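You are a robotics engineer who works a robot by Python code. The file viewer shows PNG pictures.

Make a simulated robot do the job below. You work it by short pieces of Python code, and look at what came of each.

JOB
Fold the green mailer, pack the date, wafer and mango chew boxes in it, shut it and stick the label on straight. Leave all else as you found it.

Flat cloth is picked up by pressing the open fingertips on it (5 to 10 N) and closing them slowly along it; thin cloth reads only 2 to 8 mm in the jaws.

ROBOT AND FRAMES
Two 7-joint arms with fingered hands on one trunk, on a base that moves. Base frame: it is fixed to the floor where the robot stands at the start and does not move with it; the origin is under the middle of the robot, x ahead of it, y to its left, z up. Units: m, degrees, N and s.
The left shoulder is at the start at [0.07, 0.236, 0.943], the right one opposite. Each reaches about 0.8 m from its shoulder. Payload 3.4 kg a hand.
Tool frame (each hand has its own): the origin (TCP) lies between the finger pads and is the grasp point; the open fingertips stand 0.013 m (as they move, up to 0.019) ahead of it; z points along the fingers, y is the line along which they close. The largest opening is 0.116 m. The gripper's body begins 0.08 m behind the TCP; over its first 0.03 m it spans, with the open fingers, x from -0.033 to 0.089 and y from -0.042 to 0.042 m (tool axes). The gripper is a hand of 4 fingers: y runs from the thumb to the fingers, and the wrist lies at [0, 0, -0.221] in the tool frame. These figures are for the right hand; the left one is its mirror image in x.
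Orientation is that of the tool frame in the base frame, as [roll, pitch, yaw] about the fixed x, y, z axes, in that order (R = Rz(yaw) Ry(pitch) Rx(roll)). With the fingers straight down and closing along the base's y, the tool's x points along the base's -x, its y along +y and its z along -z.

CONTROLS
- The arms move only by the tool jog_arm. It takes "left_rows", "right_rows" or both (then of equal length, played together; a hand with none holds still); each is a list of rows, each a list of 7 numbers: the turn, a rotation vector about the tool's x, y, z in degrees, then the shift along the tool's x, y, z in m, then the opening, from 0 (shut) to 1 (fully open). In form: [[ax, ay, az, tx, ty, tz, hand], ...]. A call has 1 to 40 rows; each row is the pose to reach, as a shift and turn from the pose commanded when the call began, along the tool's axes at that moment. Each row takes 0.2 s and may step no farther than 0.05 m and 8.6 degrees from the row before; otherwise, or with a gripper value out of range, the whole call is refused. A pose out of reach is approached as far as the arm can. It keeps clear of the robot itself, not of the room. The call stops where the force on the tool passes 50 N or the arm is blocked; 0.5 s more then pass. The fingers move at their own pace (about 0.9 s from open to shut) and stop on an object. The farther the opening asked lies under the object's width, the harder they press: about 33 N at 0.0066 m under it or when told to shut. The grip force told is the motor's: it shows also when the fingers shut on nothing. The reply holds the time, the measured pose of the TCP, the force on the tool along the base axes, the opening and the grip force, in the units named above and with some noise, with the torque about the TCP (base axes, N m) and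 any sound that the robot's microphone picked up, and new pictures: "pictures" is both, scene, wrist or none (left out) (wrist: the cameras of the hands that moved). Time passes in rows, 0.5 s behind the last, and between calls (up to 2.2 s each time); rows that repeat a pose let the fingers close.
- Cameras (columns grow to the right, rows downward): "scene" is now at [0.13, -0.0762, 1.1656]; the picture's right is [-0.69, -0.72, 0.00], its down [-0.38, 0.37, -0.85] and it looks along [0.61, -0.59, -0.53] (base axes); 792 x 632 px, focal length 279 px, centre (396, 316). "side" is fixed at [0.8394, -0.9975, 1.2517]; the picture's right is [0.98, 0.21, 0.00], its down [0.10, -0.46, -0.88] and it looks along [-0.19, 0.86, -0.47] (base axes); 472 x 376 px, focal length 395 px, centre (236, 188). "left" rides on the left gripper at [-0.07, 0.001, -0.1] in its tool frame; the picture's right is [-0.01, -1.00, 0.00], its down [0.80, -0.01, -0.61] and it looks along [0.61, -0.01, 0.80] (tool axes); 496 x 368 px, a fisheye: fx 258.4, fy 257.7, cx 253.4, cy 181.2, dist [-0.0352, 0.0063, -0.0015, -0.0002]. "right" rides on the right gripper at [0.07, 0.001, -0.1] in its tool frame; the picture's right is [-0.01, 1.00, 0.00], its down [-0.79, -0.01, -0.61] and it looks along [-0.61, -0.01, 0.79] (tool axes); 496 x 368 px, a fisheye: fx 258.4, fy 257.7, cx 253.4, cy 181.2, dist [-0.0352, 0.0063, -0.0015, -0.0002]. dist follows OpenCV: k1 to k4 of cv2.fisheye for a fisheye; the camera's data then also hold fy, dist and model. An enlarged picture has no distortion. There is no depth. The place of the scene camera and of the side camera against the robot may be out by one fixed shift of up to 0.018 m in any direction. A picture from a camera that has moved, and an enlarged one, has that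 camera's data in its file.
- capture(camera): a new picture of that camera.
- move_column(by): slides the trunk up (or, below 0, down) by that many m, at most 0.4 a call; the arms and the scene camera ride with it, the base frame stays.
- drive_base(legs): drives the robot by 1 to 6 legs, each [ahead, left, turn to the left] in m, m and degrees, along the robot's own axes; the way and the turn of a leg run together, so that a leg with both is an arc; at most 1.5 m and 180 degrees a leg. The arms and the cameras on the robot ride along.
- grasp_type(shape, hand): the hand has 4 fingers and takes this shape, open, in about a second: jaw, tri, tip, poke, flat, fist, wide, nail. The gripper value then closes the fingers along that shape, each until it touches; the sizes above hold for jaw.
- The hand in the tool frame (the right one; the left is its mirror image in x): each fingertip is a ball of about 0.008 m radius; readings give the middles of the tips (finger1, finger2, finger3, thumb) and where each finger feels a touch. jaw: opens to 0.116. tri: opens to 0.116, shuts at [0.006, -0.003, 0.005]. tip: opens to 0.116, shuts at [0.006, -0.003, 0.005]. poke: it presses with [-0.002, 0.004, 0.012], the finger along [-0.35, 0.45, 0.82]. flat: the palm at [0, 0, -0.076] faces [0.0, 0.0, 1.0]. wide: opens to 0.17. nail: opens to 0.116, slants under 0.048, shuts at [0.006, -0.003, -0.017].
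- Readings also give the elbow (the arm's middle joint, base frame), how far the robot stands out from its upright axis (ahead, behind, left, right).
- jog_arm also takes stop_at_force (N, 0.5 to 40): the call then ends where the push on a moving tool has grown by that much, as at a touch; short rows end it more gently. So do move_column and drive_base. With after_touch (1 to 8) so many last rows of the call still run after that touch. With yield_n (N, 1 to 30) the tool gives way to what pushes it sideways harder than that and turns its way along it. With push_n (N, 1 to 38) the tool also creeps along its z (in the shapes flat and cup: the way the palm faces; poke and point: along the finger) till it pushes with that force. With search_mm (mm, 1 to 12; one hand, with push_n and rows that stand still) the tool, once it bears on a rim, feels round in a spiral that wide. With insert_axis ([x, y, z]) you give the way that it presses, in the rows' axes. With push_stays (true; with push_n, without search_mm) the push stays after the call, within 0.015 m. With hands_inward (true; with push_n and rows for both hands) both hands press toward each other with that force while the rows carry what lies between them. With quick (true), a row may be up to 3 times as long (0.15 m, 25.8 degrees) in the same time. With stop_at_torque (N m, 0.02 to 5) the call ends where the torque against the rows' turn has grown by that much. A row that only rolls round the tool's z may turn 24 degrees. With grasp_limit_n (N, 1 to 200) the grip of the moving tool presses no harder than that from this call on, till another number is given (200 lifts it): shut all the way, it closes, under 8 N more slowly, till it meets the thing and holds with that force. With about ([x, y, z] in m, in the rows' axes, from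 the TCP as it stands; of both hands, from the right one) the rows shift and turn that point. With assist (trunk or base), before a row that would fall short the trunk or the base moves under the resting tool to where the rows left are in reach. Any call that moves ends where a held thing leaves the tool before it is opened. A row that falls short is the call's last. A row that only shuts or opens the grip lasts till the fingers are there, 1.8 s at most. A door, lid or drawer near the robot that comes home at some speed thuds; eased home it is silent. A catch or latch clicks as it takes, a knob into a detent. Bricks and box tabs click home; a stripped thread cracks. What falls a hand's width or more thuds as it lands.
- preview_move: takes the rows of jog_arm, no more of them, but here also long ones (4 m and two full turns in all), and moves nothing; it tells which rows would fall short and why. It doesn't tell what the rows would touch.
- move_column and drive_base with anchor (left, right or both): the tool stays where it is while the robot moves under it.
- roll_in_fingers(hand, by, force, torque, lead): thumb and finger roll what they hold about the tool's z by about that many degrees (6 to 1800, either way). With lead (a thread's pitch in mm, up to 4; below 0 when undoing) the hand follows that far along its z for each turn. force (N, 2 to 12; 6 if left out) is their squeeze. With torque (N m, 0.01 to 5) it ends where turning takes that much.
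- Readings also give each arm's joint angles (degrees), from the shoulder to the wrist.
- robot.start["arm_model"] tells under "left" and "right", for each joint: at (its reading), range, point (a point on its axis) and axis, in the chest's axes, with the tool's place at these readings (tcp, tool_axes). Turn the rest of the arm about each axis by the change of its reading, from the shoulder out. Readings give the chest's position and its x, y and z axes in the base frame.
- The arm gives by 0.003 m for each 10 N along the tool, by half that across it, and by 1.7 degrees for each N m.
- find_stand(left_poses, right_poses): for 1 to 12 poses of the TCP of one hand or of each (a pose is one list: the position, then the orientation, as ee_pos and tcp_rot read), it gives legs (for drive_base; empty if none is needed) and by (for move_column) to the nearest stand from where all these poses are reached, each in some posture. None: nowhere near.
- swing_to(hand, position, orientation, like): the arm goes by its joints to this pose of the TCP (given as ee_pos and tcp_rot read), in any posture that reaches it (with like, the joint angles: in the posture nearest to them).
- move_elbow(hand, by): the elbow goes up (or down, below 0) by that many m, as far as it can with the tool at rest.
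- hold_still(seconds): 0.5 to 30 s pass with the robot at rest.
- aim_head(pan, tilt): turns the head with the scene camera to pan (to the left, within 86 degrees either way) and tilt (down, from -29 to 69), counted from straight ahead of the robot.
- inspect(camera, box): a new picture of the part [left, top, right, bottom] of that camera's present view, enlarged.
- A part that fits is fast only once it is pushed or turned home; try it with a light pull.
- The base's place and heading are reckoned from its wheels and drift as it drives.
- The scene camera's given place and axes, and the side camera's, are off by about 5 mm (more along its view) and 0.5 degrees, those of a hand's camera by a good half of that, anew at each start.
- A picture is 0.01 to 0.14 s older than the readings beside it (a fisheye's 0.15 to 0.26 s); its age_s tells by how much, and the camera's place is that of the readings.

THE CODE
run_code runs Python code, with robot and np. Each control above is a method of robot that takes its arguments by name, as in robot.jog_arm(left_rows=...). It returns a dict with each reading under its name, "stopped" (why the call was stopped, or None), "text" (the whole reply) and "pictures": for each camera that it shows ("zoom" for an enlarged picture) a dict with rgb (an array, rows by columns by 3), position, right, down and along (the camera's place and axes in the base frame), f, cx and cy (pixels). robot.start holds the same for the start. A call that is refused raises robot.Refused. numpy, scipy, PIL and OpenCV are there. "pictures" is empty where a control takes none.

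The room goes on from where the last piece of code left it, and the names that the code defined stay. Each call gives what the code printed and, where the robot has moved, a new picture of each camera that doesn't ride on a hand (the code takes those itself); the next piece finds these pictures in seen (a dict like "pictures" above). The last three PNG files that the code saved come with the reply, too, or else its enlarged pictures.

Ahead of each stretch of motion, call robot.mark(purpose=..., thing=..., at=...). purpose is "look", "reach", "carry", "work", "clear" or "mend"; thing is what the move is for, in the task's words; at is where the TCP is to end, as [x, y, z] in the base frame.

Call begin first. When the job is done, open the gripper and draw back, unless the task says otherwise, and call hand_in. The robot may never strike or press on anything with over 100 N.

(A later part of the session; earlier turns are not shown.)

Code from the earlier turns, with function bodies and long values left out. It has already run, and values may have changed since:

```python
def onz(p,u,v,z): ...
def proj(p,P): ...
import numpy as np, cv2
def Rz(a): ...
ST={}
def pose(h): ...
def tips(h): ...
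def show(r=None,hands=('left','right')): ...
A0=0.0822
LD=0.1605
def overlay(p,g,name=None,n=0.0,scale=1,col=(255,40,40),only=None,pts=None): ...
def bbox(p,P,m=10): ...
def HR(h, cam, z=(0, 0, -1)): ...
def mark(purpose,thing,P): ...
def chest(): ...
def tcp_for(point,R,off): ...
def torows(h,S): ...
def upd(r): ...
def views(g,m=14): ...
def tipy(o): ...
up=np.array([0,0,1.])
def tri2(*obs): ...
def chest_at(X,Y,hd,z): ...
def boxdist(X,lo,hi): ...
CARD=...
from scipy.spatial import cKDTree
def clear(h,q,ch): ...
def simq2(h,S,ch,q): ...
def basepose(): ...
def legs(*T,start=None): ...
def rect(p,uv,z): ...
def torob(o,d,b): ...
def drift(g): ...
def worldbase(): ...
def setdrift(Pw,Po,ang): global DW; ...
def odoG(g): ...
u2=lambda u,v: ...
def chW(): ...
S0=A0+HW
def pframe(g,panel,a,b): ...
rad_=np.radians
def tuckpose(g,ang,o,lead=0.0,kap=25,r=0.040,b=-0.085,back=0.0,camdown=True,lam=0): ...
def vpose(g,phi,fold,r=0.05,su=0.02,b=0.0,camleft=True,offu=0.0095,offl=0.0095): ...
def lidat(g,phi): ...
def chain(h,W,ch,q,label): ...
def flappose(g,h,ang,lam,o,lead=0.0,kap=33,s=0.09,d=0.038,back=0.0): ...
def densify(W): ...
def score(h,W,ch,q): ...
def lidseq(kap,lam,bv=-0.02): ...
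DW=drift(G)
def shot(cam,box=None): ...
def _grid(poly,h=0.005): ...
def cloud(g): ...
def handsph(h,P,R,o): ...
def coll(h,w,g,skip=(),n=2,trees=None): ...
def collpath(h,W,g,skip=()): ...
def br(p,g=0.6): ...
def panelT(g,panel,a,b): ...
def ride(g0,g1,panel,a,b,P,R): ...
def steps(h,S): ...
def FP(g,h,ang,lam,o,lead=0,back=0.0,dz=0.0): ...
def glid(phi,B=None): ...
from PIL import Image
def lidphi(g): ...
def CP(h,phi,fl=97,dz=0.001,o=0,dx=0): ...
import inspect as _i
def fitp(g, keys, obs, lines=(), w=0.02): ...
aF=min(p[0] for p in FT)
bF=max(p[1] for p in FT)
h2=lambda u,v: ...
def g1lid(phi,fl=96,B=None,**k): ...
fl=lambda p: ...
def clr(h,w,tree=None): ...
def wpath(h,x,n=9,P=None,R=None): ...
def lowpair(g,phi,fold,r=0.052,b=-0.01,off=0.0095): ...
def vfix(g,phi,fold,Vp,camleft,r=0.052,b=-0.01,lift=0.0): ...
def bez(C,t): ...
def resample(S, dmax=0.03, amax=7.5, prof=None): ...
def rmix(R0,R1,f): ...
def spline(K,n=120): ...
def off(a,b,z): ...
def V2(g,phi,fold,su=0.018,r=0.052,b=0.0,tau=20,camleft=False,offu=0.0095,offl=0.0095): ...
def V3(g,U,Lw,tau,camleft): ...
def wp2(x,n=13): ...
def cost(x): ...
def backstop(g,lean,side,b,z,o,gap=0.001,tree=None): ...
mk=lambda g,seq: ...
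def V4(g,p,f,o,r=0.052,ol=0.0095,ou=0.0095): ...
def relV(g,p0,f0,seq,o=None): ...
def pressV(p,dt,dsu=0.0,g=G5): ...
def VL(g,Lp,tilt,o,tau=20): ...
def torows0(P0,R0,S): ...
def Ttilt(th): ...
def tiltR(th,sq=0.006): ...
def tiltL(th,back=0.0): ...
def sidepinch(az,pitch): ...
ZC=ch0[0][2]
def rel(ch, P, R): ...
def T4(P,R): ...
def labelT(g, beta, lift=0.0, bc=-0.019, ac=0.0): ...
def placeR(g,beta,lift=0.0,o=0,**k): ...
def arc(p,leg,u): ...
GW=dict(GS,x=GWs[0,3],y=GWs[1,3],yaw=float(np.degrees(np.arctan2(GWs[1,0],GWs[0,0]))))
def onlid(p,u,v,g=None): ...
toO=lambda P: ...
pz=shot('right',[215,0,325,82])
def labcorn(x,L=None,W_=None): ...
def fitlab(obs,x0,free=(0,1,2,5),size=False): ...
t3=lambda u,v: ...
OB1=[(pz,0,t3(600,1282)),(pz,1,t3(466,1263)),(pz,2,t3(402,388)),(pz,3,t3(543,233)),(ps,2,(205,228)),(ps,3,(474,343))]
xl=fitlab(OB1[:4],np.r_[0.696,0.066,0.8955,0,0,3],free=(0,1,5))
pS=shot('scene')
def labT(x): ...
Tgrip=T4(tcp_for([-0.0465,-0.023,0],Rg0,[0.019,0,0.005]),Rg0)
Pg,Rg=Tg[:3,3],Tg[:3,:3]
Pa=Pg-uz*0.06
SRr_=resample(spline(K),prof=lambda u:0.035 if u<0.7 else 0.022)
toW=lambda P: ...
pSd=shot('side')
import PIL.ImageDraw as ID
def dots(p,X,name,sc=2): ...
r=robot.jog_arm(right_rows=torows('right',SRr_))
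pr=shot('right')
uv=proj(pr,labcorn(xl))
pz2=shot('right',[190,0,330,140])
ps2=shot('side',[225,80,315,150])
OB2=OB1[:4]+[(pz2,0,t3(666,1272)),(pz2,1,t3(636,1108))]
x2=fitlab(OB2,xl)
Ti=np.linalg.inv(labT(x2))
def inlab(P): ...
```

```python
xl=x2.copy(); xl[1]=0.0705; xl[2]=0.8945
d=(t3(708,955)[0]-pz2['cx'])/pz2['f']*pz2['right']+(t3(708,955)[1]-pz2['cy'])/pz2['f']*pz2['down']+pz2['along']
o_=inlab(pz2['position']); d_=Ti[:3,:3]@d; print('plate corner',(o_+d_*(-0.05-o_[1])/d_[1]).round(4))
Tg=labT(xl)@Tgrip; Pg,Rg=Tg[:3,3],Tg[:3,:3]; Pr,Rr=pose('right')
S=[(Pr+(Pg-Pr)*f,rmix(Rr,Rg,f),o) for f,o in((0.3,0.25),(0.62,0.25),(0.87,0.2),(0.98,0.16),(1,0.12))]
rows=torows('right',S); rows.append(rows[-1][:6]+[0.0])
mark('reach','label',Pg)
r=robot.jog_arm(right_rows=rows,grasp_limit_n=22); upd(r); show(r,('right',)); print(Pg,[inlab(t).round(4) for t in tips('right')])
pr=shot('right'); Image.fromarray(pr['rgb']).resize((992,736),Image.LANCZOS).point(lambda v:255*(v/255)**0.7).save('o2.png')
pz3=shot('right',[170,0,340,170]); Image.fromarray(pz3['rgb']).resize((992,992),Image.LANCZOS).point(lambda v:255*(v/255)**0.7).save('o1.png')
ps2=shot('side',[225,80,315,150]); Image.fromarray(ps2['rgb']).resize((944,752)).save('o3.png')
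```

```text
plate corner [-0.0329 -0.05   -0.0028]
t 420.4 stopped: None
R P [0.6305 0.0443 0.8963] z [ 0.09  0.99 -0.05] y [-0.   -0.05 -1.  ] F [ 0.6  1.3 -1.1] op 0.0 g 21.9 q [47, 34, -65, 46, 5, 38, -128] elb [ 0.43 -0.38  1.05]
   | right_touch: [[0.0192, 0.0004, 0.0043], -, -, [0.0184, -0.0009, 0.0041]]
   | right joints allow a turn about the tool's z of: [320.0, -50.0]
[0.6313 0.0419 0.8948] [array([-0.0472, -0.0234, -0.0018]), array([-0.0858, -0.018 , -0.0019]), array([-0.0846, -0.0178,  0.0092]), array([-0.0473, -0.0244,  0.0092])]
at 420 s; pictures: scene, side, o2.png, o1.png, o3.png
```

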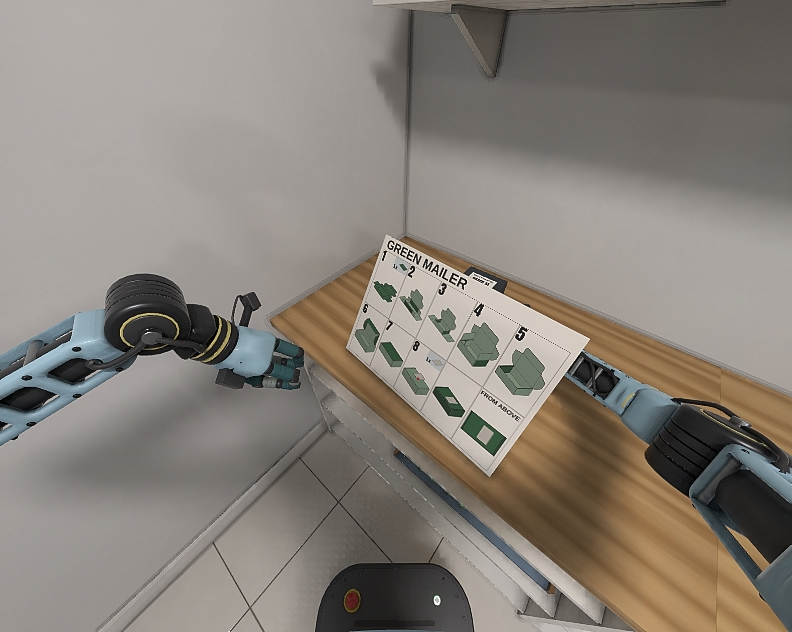

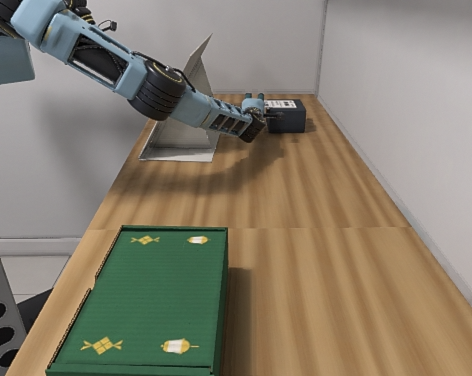

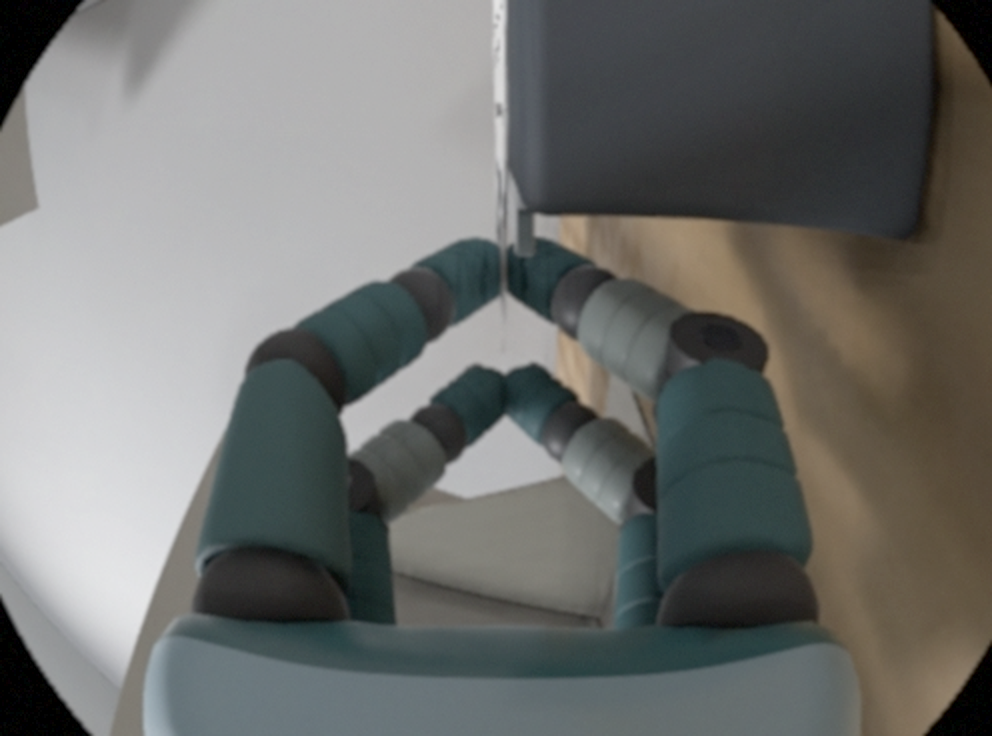

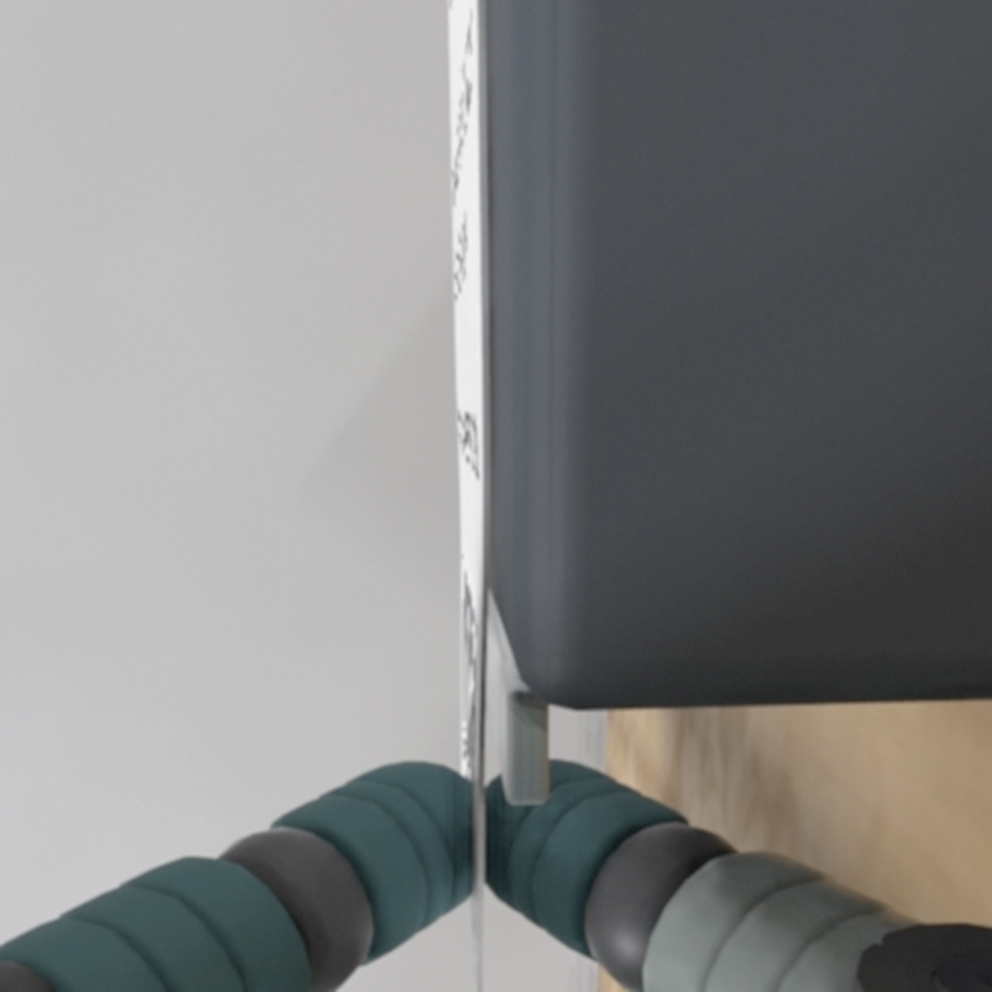

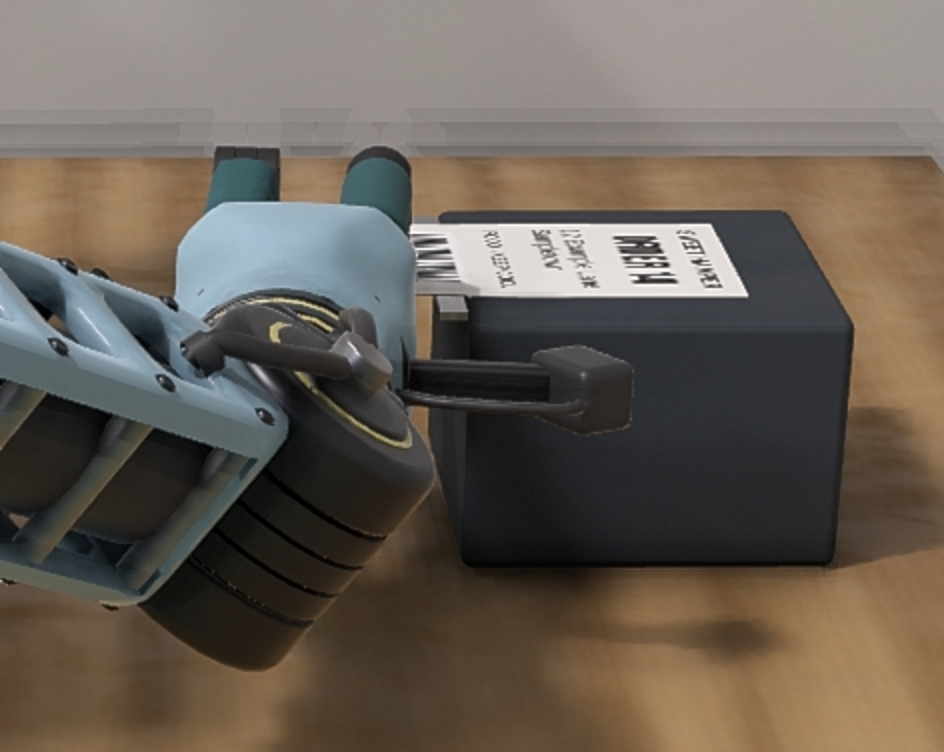

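```python
Pk,Rk=pose('right'); ex=labT(xl)[:3,0]; Tgrip_m=np.linalg.inv(labT(xl))@T4(Pk,Rk)
S=[(Pk+up*dz+ex*dx,Rk,0) for dx,dz in((0,0.005),(-0.0005,0.010),(-0.001,0.015),(-0.002,0.020),(-0.003,0.025),(-0.004,0.030))]
mark('carry','label (peel it off the dispenser)',S[-1][0])
r=robot.jog_arm(right_rows=torows0(Pk,Rk,S),stop_at_force=6); upd(r); show(r,('right',)); print(ST['right_moment'],[l for l in r['text'].split('\n') if 'heard' in l])
pr=shot('right'); Image.fromarray(pr['rgb']).resize((992,736),Image.LANCZOS).point(lambda v:255*(v/255)**0.7).save('o2.png')
ps2=shot('side',[225,70,315,140]); Image.fromarray(ps2['rgb']).resize((944,752)).save('o3.png')
ps=shot('scene',[445,240,535,310]); Image.fromarray(ps['rgb']).save('o1.png')
```

```text
t 422.0 stopped: None
R P [0.6277 0.0426 0.9243] z [ 0.09  0.99 -0.05] y [-0.   -0.05 -1.  ] F [-0.3  0.1 -0.2] op 0.0 g 22.1 q [48, 39, -67, 56, 7, 32, -127] elb [ 0.44 -0.4   1.06]
   | right_touch: [[0.0193, -0.0005, 0.0041], -, -, [0.0194, -0.0017, 0.002]]
   | right joints allow a turn about the tool's z of: [320.0, -70.0]
[0.0, 0.03, 0.01] []
at 422 s; pictures: scene, side, o2.png, o3.png, o1.png
```

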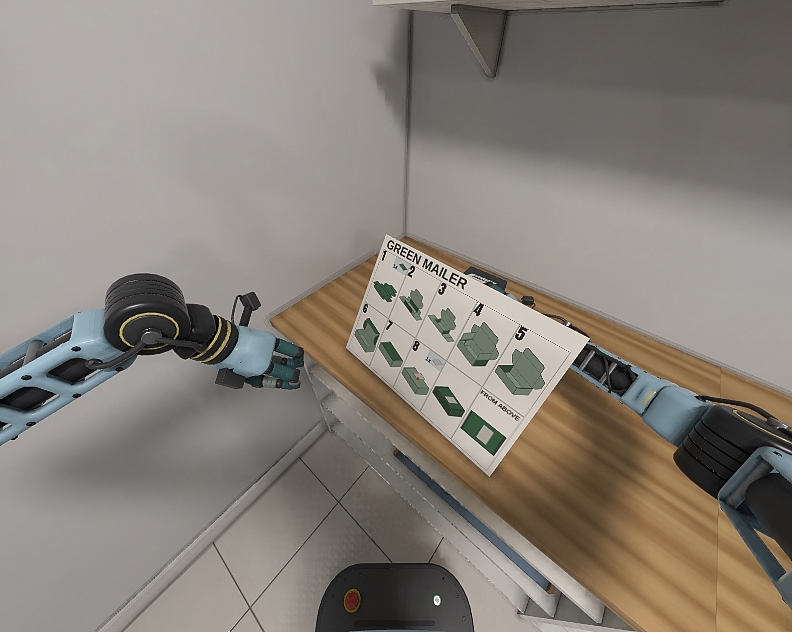

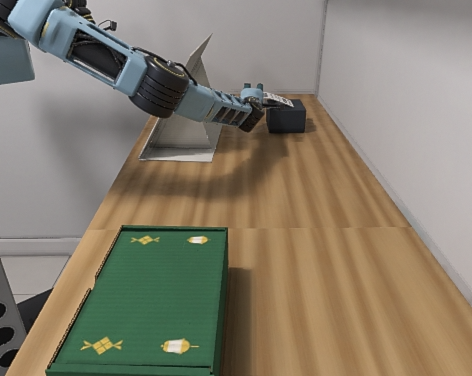

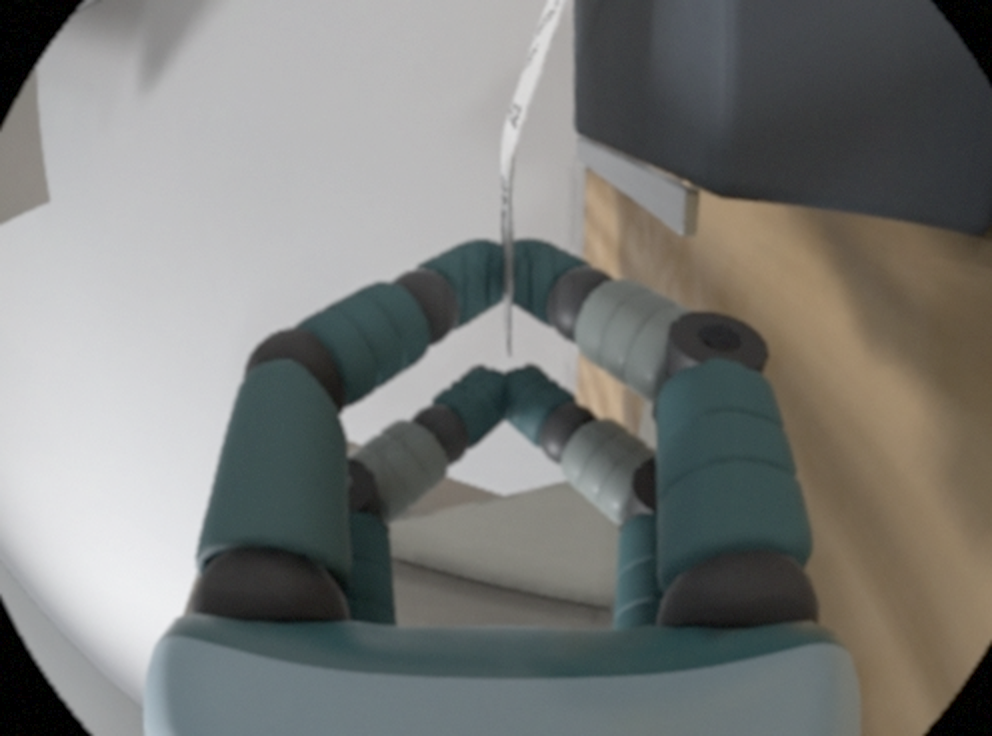

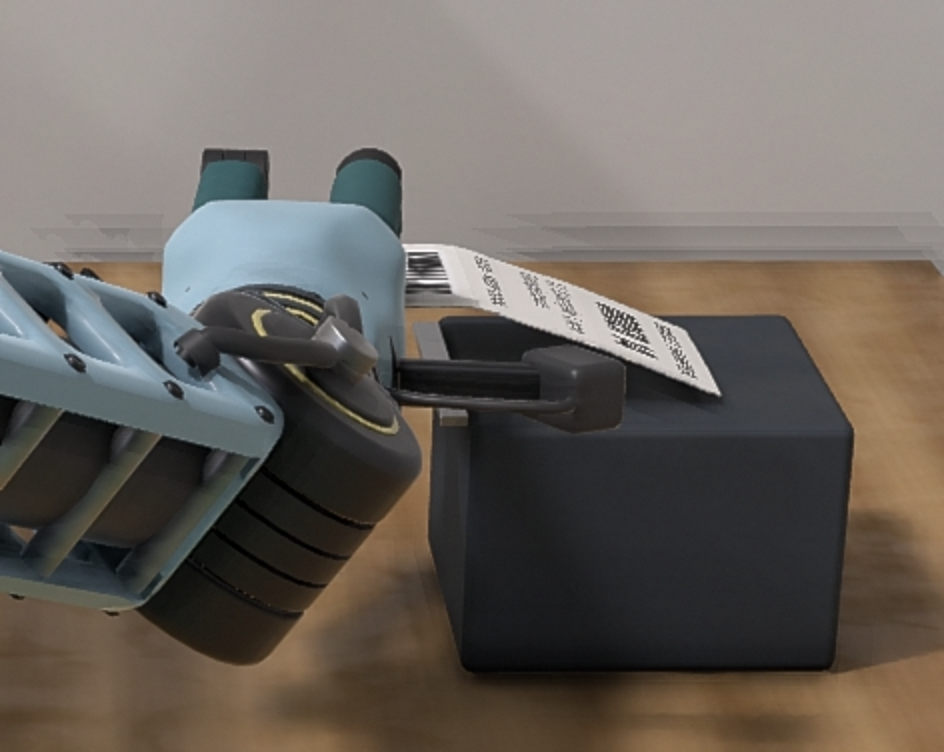

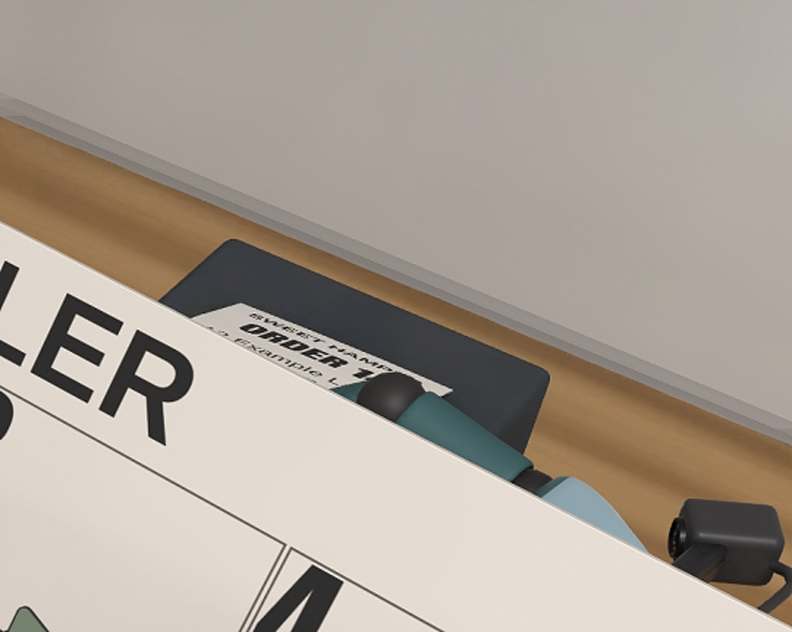

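```python
Pk,Rk=pose('right'); uz=Rk[:,2]*[1,1,0]
Pt_=toO([0.645,-0.31,1.03])[0]; Rt_=Rz(2.9)@sidepinch(80,10)
K=[(Pk,Rk,0),(Pk+up*0.04-uz*0.012,Rk,0),(Pk+up*0.075-uz*0.10+ex*0.005,rmix(Rk,Rt_,0.3),0),(Pt_,Rt_,0)]
S=resample(spline(K),prof=lambda u:0.016 if u<0.25 else(0.035 if u<0.88 else 0.02)); qr=np.array(ST['right_joint angles'],float); out=simq2('right',S,chest(),qr)
print([(round(o[1],3),clear('right',o[0],chW())['card']) for o in out],np.round(out[-1][0]))
mark('carry','label',Pt_)
r=robot.jog_arm(right_rows=torows0(Pk,Rk,S)); upd(r); show(r,('right',))
pr=shot('right'); Image.fromarray(pr['rgb']).resize((992,736),Image.LANCZOS).point(lambda v:255*(v/255)**0.7).save('o2.png')
Pn,Rn=pose('right'); Tl_=T4(Pn,Rn)@np.linalg.inv(Tgrip_m); LCn=np.array([(Tl_@np.r_[c,1])[:3] for c in([-.07,-.05,0.01],[-.07,.05,0.01],[.07,.05,0.01],[.07,-.05,0.01],[.05,.05,-0.07],[.05,-.05,-0.07])])
pA=shot('scene',bbox(shot('scene'),LCn,6)); pB=shot('side',bbox(shot('side'),LCn,6)); Image.fromarray(pA['rgb']).save('o1.png'); Image.fromarray(pB['rgb']).resize((944,752)).save('o3.png')
```

```text
[(np.float64(0.0), 0.064), (np.float64(0.0), 0.068), (np.float64(0.0), 0.071), (np.float64(0.0), 0.075), (np.float64(0.0), 0.078), (np.float64(0.0), 0.085), (np.float64(0.0), 0.085), (np.float64(0.0), 0.089), (np.float64(0.0), 0.102), (np.float64(0.0), 0.122), (np.float64(0.0), 0.146), (np.float64(0.0), 0.161), (np.float64(0.0), 0.177), (np.float64(0.0), 0.193)] [  37.  102.  -71.   93.   24.   51. -125.]
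t 425.3 stopped: None
R P [ 0.6383 -0.2818  1.0301] z [ 0.12  0.98 -0.17] y [-0.02 -0.17 -0.99] F [ 0.7 -0.2  1. ] op 0.0 g 21.9 q [35, 102, -69, 93, 25, 51, -126] elb [ 0.38 -0.62  1.23]
   | right_touch: [[0.0189, -0.0004, 0.004], -, -, [0.0182, -0.0012, 0.0032]]
   | right joints allow a turn about the tool's z of: [320.0, -50.0]
at 425 s; pictures: scene, side, o2.png, o1.png, o3.png
```

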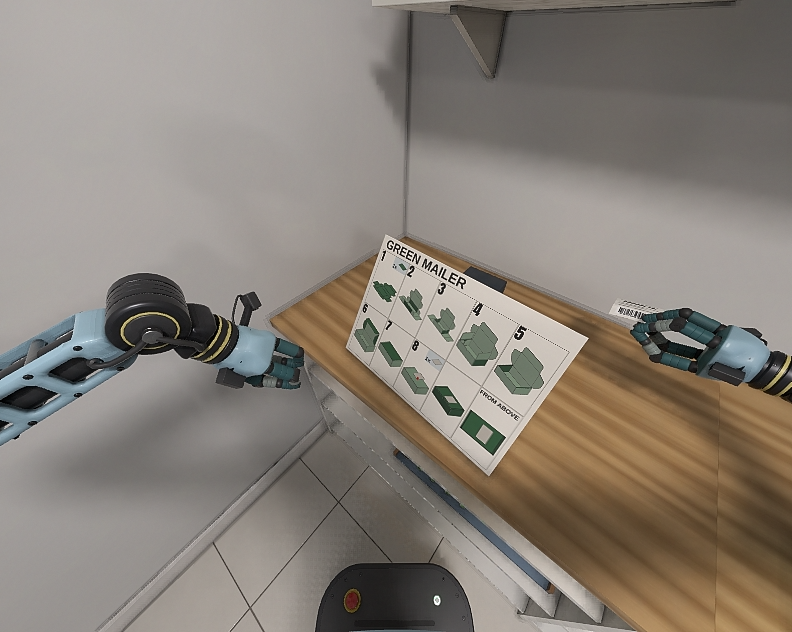

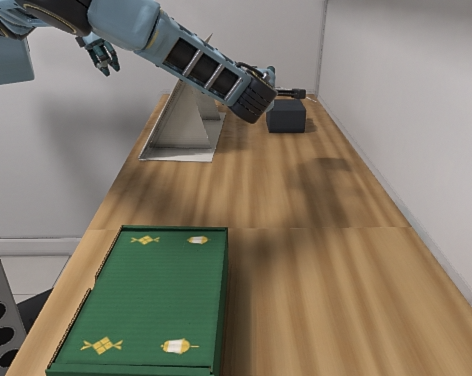

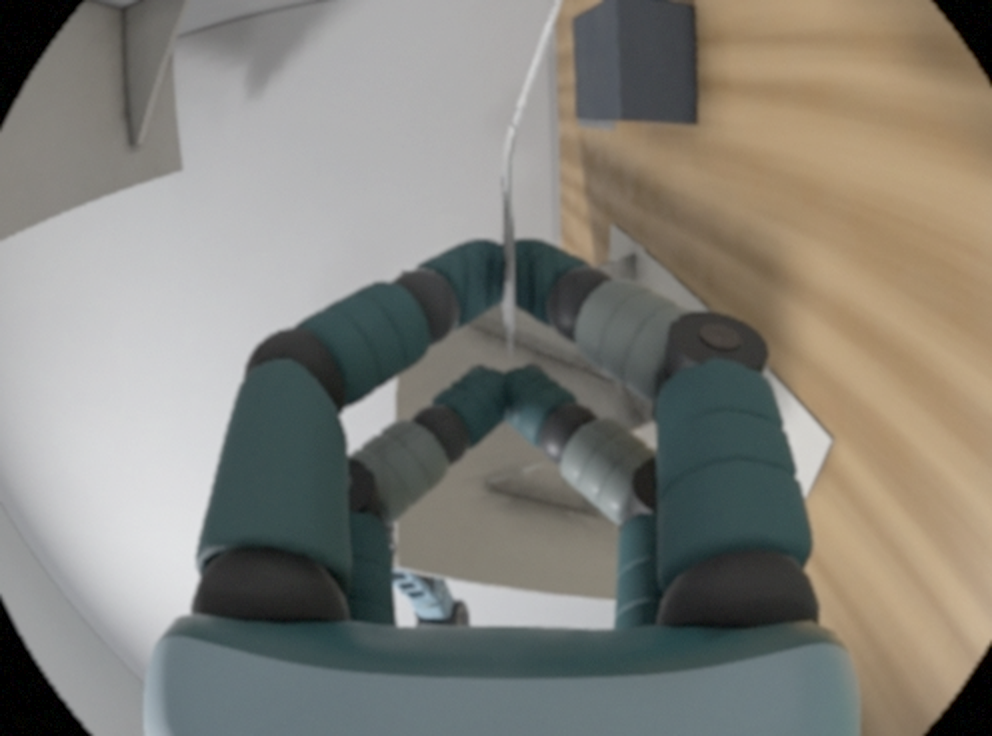

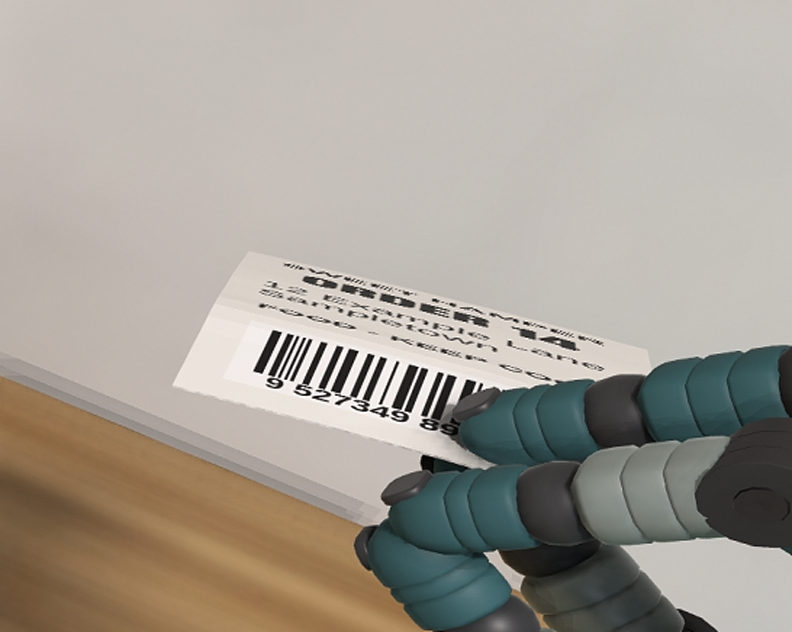

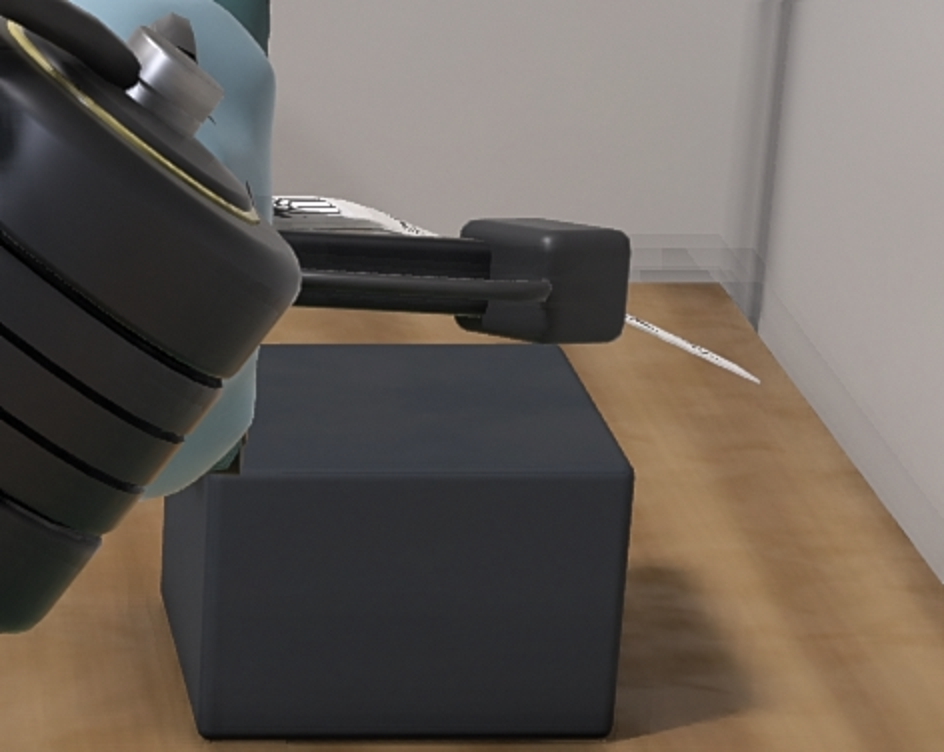

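```python
wb=worldbase(); lg=legs((-0.035,-0.535,21),(-0.035,-0.783,-2.5),start=wb); print(wb,lg)
qr=np.array(ST['right_joint angles'],float); ql=np.array(ST['left_joint angles'],float); p_=wb; mn=[]
for L_ in lg:
    for u_ in(0.25,0.5,0.75,1):
        b=arc(p_,L_,u_); c=chest_at(*b,ZC); mn.append((round(b[0],3),clear('right',qr,c)['card'],clear('left',ql,c)['card']))
    p_=b
print(mn)
mark('carry','label',toO([0.45,-1.21,1.03])[0])
r=robot.drive_base(legs=lg); upd(r); show(r); print(worldbase(),basepose())
g=odoG(GW); V=views(g,24); overlay(V[0],g,'o1.png',scale=2,only=['lid','F','sL','sR'])
Pn,Rn=pose('right'); Tl_=T4(Pn,Rn)@np.linalg.inv(Tgrip_m); LCn=np.array([(Tl_@np.r_[c,1])[:3] for c in([-.07,-.05,0.01],[-.07,.05,0.01],[.07,.05,0.01],[.07,-.05,0.01],[.05,.05,-0.07],[.05,-.05,-0.07])])
pA=shot('scene',bbox(shot('scene'),LCn,6)); Image.fromarray(pA['rgb']).save('o2.png')
```

```text
[-0.0048 -0.2819 40.25  ] [[-0.15564124083258832, -0.20332274145896878, -19.25], [-0.04014495615146878, -0.2464992748397216, -23.5]]
[(np.float64(-0.004), 0.29, 0.214), (np.float64(-0.009), 0.393, 0.181), (np.float64(-0.019), 0.497, 0.154), (np.float64(-0.035), 0.576, 0.134), (np.float64(-0.025), 0.644, 0.103), (np.float64(-0.022), 0.715, 0.153), (np.float64(-0.025), 0.788, 0.241), (np.float64(-0.035), 0.862, 0.265)]
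t 429.1 stopped: None
L P [ 0.3939 -0.6179  0.9858] z [ 0.24 -0.4  -0.88] y [ 0.12  0.92 -0.38] F [-0.3 -0.3  0.8] op 0.0002 g 27.8 q [34, 67, -34, 132, -101, 76, -40] elb [ 0.14 -0.3   1.11]
R P [ 0.4503 -1.2291  1.0291] z [ 0.76  0.63 -0.17] y [-0.13 -0.11 -0.99] F [-0.3  0.5  0. ] op 0.0 g 22.0 q [35, 102, -69, 93, 25, 51, -126] elb [ 0.03 -1.29  1.23]
   | right_touch: [[0.0191, -0.0004, 0.0046], -, -, [0.0182, -0.0011, 0.0031]]
[-0.0381 -0.7787 -3.75  ] [-0.0204 -0.7847 -0.85  ]
at 429 s; pictures: scene, side, o1.png, o2.png
```

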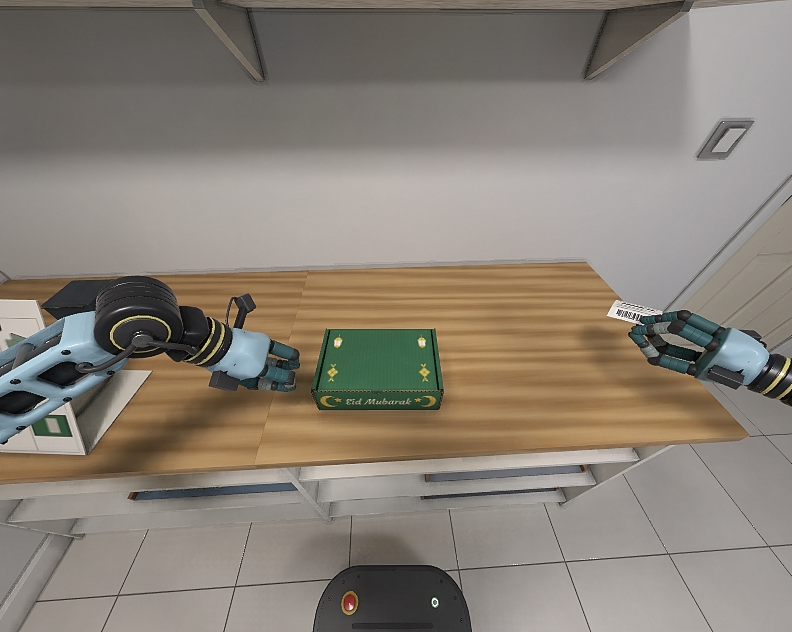

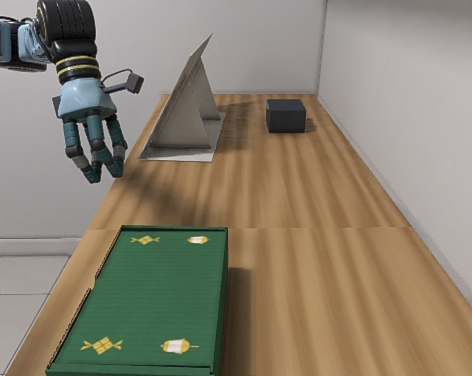

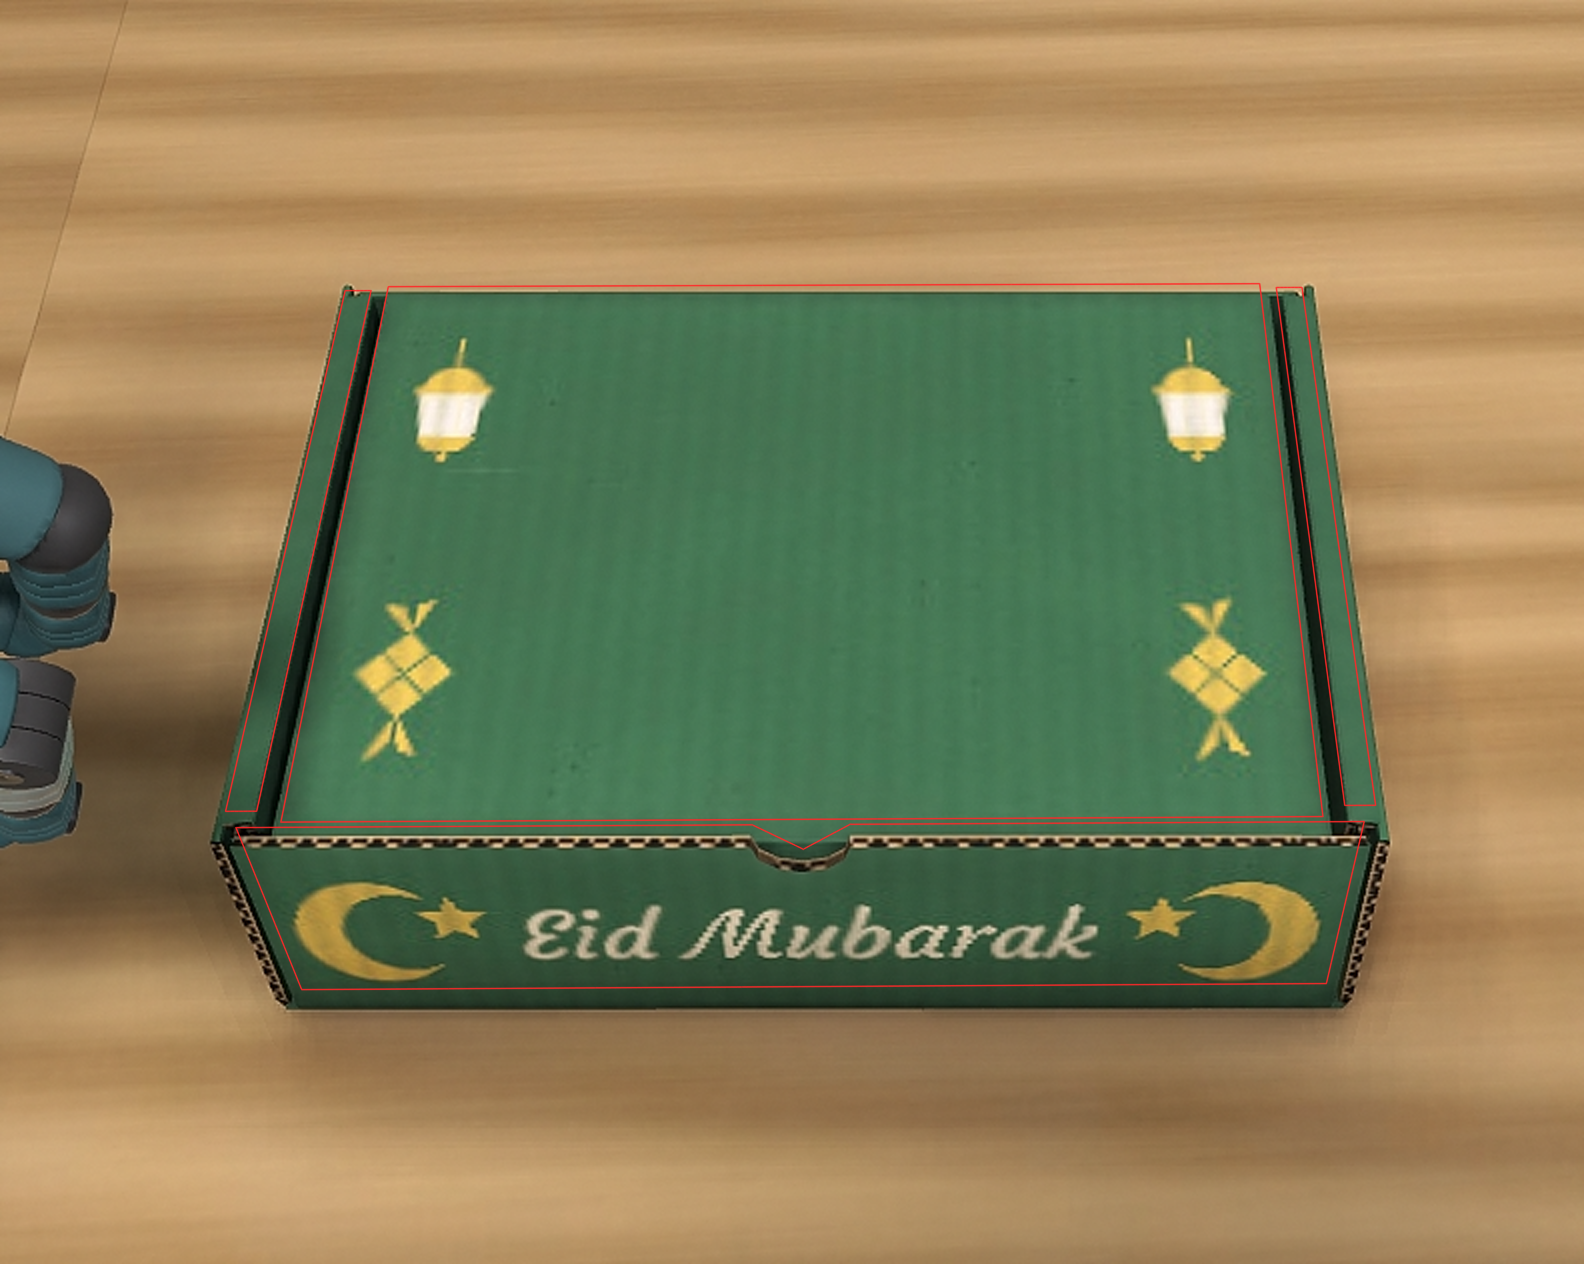

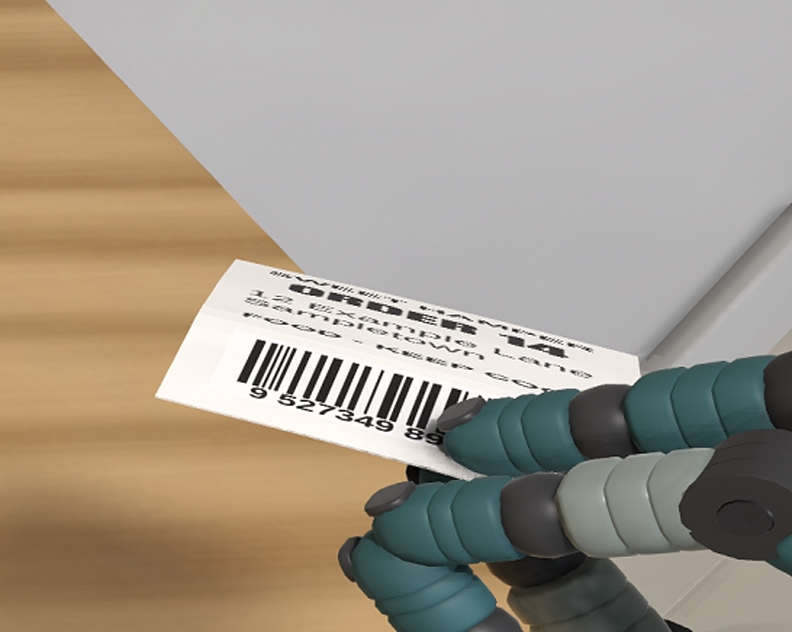

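```python
obs=[(V[0],'oL',0.0838,0.2088,0,h2(348,288)),(V[0],'oR',0.0838,-0.2088,0,h2(1309,288)),(V[0],'oL',-0.0838,0.2088,0,h2(217,840)),(V[0],'oR',-0.0838,-0.2088,0,h2(1384,840)),
     (V[0],'F',aF,bF,0,h2(234,843)),(V[0],'F',aF,-bF,0,h2(1368,841))]
ln=[(V[0],'lid',S0,-0.0015,h2(450,293)),(V[0],'lid',S0,-0.0015,h2(1200,293)),(V[0],'F',-A0,-0.0015,h2(350,1008)),(V[0],'F',-A0,-0.0015,h2(1300,1007))]
GS=fitp(g,['x','y','yaw'],obs,ln); DW=drift(GS); print(worldbase())
for nm,uv in(('ketL',(403,674)),('ketR',(1217,673)),('lanL',(441,456)),('lanR',(1198,456))): print(nm,onlid(V[0],*h2(*uv))[1].round(4))
Tgrip=Tgrip_m.copy(); fa=Rz(GS['yaw'])@[1,0,0]; fb=Rz(GS['yaw'])@[0,1,0]; TRS={k:cKDTree(X) for k,X in cloud(GS).items()}
BC=-0.020; BETA=33
Hov=placeR(GS,BETA,0.047,bc=BC); Pr,Rr=pose('right'); print(Hov[0],coll('right',placeR(GS,BETA,0,bc=BC),GS,(),2,TRS))
K=[(Pr,Rr,0),(Hov[0]+np.array([0.005,-0.17,0.035]),rmix(Rr,Hov[1],0.62),0),Hov]
SRs=resample(spline(K),prof=lambda u:0.035 if u<0.8 else 0.02,amax=6)
def leftP(g,a,b,h,tilt,lean=12,o=0.0):
    # h: height of the outer (left) tips' centres over the lid's top face, b: their place
    T=panelT(g,'lid',S0+LD/2,0); n=-T[:3,2]; ea=-T[:3,0]; eb=T[:3,1]; P0=T[:3,3]+n*0.0015
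    R=HR('left',ea,-n*np.cos(rad_(tilt))-eb*np.sin(rad_(tilt))); sy=np.sign(R[:,1]@eb)
    return (tcp_for(P0+ea*a+eb*b+n*h,R,[0,sy*tipy(o),0.005]),R,o)
LH=leftP(GS,0.02,0.085,0.055,38); Pl,Rl=pose('left')
SLs=resample(spline([(Pl,Rl,0),((Pl+LH[0])/2+up*0.012,rmix(Rl,LH[1],0.5),0),LH]),dmax=0.02); SLs=[(Pl,Rl,0)]*(len(SRs)-len(SLs))+SLs
qr=np.array(ST['right_joint angles'],float); ql=np.array(ST['left_joint angles'],float); c_=chest()
for a,b,x,y in zip(SRs,SLs,simq2('right',SRs,c_,qr),simq2('left',SLs,c_,ql)): print(a[0].round(2),np.round(x[0]).astype(int).tolist(),round(x[1],3),coll('right',a,GS,(),1,TRS)[0][:2],b[0].round(2),np.round(y[0]).astype(int).tolist(),round(y[1],3),coll('left',b,GS,(),1,TRS)[0][:2])
print(robot.preview_move(left_rows=torows('left',SLs),right_rows=torows('right',SRs))['text'][:100])
```

```text
{'x': 0.4954, 'y': -0.7638, 'yaw': -0.6737} phi 91.8 res [ 0.5 -0.  -0.7  0.1  0.6  0.5 -0.4  0.3 -0.  -0.4  0.1 -0.1 -0.2 -0.1  0.1  0.1]
[-0.0337 -0.7808 -3.4488]
ketL [-0.0386  0.0957]
ketR [-0.0384 -0.0957]
lanL [0.025  0.0958]
lanR [ 0.0251 -0.0955]
[ 0.4269 -0.795   0.9778] [(0.003, 'F', 'knuckle'), (0.009, 'lid', 'knuckle')]
[ 0.45 -1.2   1.03] [35, 102, -67, 98, 21, 48, -125] 0.0 (0.16, 'table') [ 0.39 -0.62  0.99] [34, 66, -34, 132, -101, 77, -40] 0.0 (0.075, 'oL')
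[ 0.45 -1.16  1.03] [34, 102, -65, 103, 18, 45, -124] 0.0 (0.16, 'table') [ 0.39 -0.62  0.99] [34, 66, -34, 132, -101, 77, -40] 0.0 (0.075, 'oL')
[ 0.44 -1.13  1.03] [33, 102, -62, 107, 13, 41, -121] 0.0 (0.16, 'table') [ 0.39 -0.62  0.99] [34, 66, -34, 132, -101, 77, -40] 0.0 (0.075, 'oL')
[ 0.44 -1.1   1.02] [32, 101, -59, 111, 7, 37, -118] 0.0 (0.16, 'table') [ 0.39 -0.62  0.99] [34, 66, -34, 132, -101, 77, -40] 0.0 (0.075, 'oL')
[ 0.44 -1.07  1.02] [31, 99, -55, 115, 0, 34, -112] 0.0 (0.159, 'table') [ 0.39 -0.62  0.99] [34, 66, -34, 132, -101, 77, -40] 0.0 (0.075, 'oL')
[ 0.44 -1.03  1.02] [29, 96, -51, 117, -11, 31, -103] 0.0 (0.158, 'table') [ 0.39 -0.62  0.99] [34, 66, -34, 132, -101, 77, -40] 0.0 (0.075, 'oL')
[ 0.43 -1.    1.02] [30, 91, -49, 120, -26, 29, -90] 0.0 (0.135, 'oR') [ 0.39 -0.62  0.99] [34, 66, -34, 132, -101, 77, -40] 0.0 (0.075, 'oL')
[ 0.43 -0.97  1.01] [34, 86, -50, 121, -42, 29, -76] 0.0 (0.113, 'oR') [ 0.41 -0.63  0.99] [37, 61, -36, 127, -100, 79, -41] 0.0 (0.07, 'oL')
[ 0.43 -0.93  1.01] [39, 80, -54, 122, -56, 31, -64] 0.0 (0.094, 'oR') [ 0.43 -0.63  0.99] [40, 57, -37, 121, -99, 81, -43] 0.0 (0.068, 'F')
[ 0.43 -0.9   1.  ] [43, 73, -57, 122, -67, 34, -54] 0.0 (0.08, 'oR') [ 0.44 -0.64  0.99] [42, 53, -38, 116, -98, 82, -45] 0.0 (0.067, 'iL')
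[ 0.43 -0.87  1.  ] [47, 67, -60, 121, -76, 37, -47] 0.0 (0.066, 'oR') [ 0.46 -0.65  0.99] [44, 49, -39, 110, -97, 83, -47] 0.0 (0.066, 'iL')
[ 0.43 -0.85  0.99] [49, 62, -62, 119, -80, 39, -44] 0.0 (0.059, 'oR') [ 0.47 -0.66  0.98] [46, 46, -40, 104, -96, 83, -49] 0.0 (0.063, 'iL')
[ 0.43 -0.83  0.99] [51, 58, -64, 118, -83, 41, -41] 0.0 (0.056, 'F') [ 0.49 -0.67  0.98] [47, 42, -41, 98, -95, 83, -51] 0.0 (0.06, 'iL')
[ 0.43 -0.81  0.98] [53, 54, -65, 116, -86, 42, -39] 0.0 (0.052, 'F') [ 0.5  -0.67  0.97] [49, 38, -41, 92, -95, 84, -54] 0.0 (0.054, 'iL')
[ 0.43 -0.79  0.98] [54, 50, -67, 115, -88, 43, -37] 0.0 (0.049, 'F') [ 0.52 -0.68  0.96] [50, 35, -42, 85, -94, 84, -57] 0.0 (0.047, 'lid')
every row is in reach
left fingertips at the last pose, as now bent (base frame): [[0.682, -0.533, 0
at 429 s; pictures: scene, side
```

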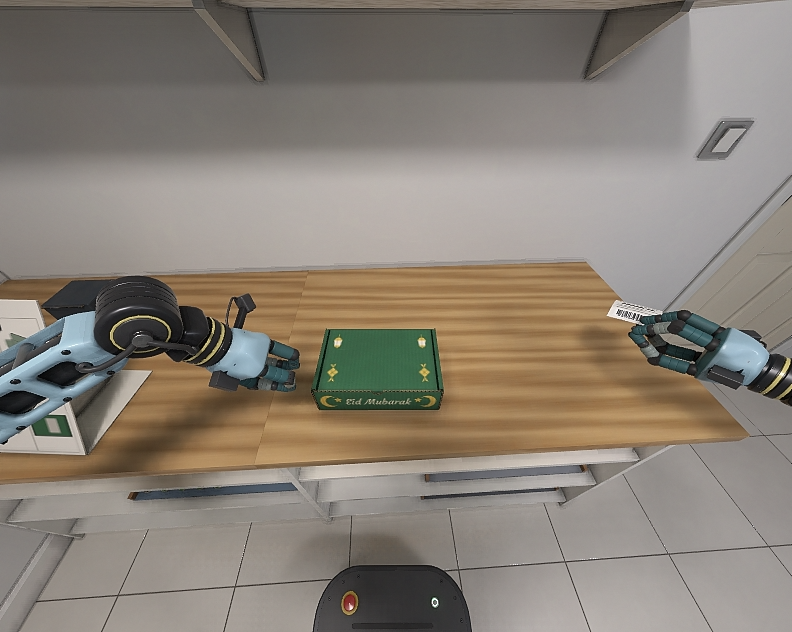

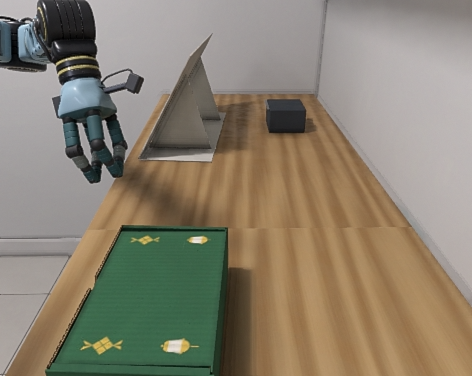

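```python
mark('carry','label',Hov[0])
r=robot.jog_arm(left_rows=torows('left',SLs),right_rows=torows('right',SRs)); upd(r); show(r)
Pn,Rn=pose('right'); Tl_=T4(Pn,Rn)@np.linalg.inv(Tgrip); LCn=np.array([(Tl_@np.r_[c,1])[:3] for c in([-.07,-.05,0.01],[-.07,.05,0.01],[.07,.05,0.01],[.07,-.05,0.01],[.06,.05,-0.05],[.06,-.05,-0.05])])
pA=shot('scene',bbox(shot('scene'),LCn,3)); pB=shot('side',bbox(shot('side'),LCn,3))
Image.fromarray(pA['rgb']).resize((1584,1264),Image.LANCZOS).save('o1.png'); Image.fromarray(pB['rgb']).resize((944,752),Image.LANCZOS).save('o2.png')
pl=shot('left'); pr=shot('right'); Image.fromarray(np.hstack([pl['rgb'],pr['rgb']])).resize((1984,736),Image.LANCZOS).point(lambda v:255*(v/255)**0.8).save('o3.png')
C4=np.array([(Tl_@np.r_[c,1])[:3] for c in([-.058,-.038,0],[-.058,.038,0],[-.02,.038,0],[-.02,-.038,0])]); print((proj(pA,C4)*2).round(0),(proj(pB,C4)*2).round(0))
```

```text
t 433.2 stopped: None
L P [ 0.5159 -0.6814  0.9601] z [ 0.02 -0.62 -0.79] y [ 0.03  0.79 -0.62] F [-0.5  0.3 -0.2] op 0.0002 g 27.9 q [50, 36, -42, 86, -94, 83, -56] elb [ 0.25 -0.4   1.07]
R P [ 0.4274 -0.7927  0.9791] z [ 0.17  0.8  -0.58] y [ 0.01 -0.59 -0.81] F [ 0.3 -0.2  0.2] op 0.0 g 22.4 q [48, 49, -60, 116, -92, 48, -37] elb [ 0.2  -1.21  1.08]
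   | right_touch: [[0.0193, 0.0004, 0.0039], -, -, [0.0179, -0.0009, 0.0042]]
   | left joints allow a turn about the tool's z of: [110.0, -230.0]
   | right joints allow a turn about the tool's z of: [210.0, -130.0]
[[1012.  941.]
 [ 468. 1143.]
 [ 489.  882.]
 [1007.  676.]] [[121. 260.]
 [285. 237.]
 [473. 236.]
 [341. 259.]]
at 433 s; pictures: scene, side, o1.png, o2.png, o3.png
```

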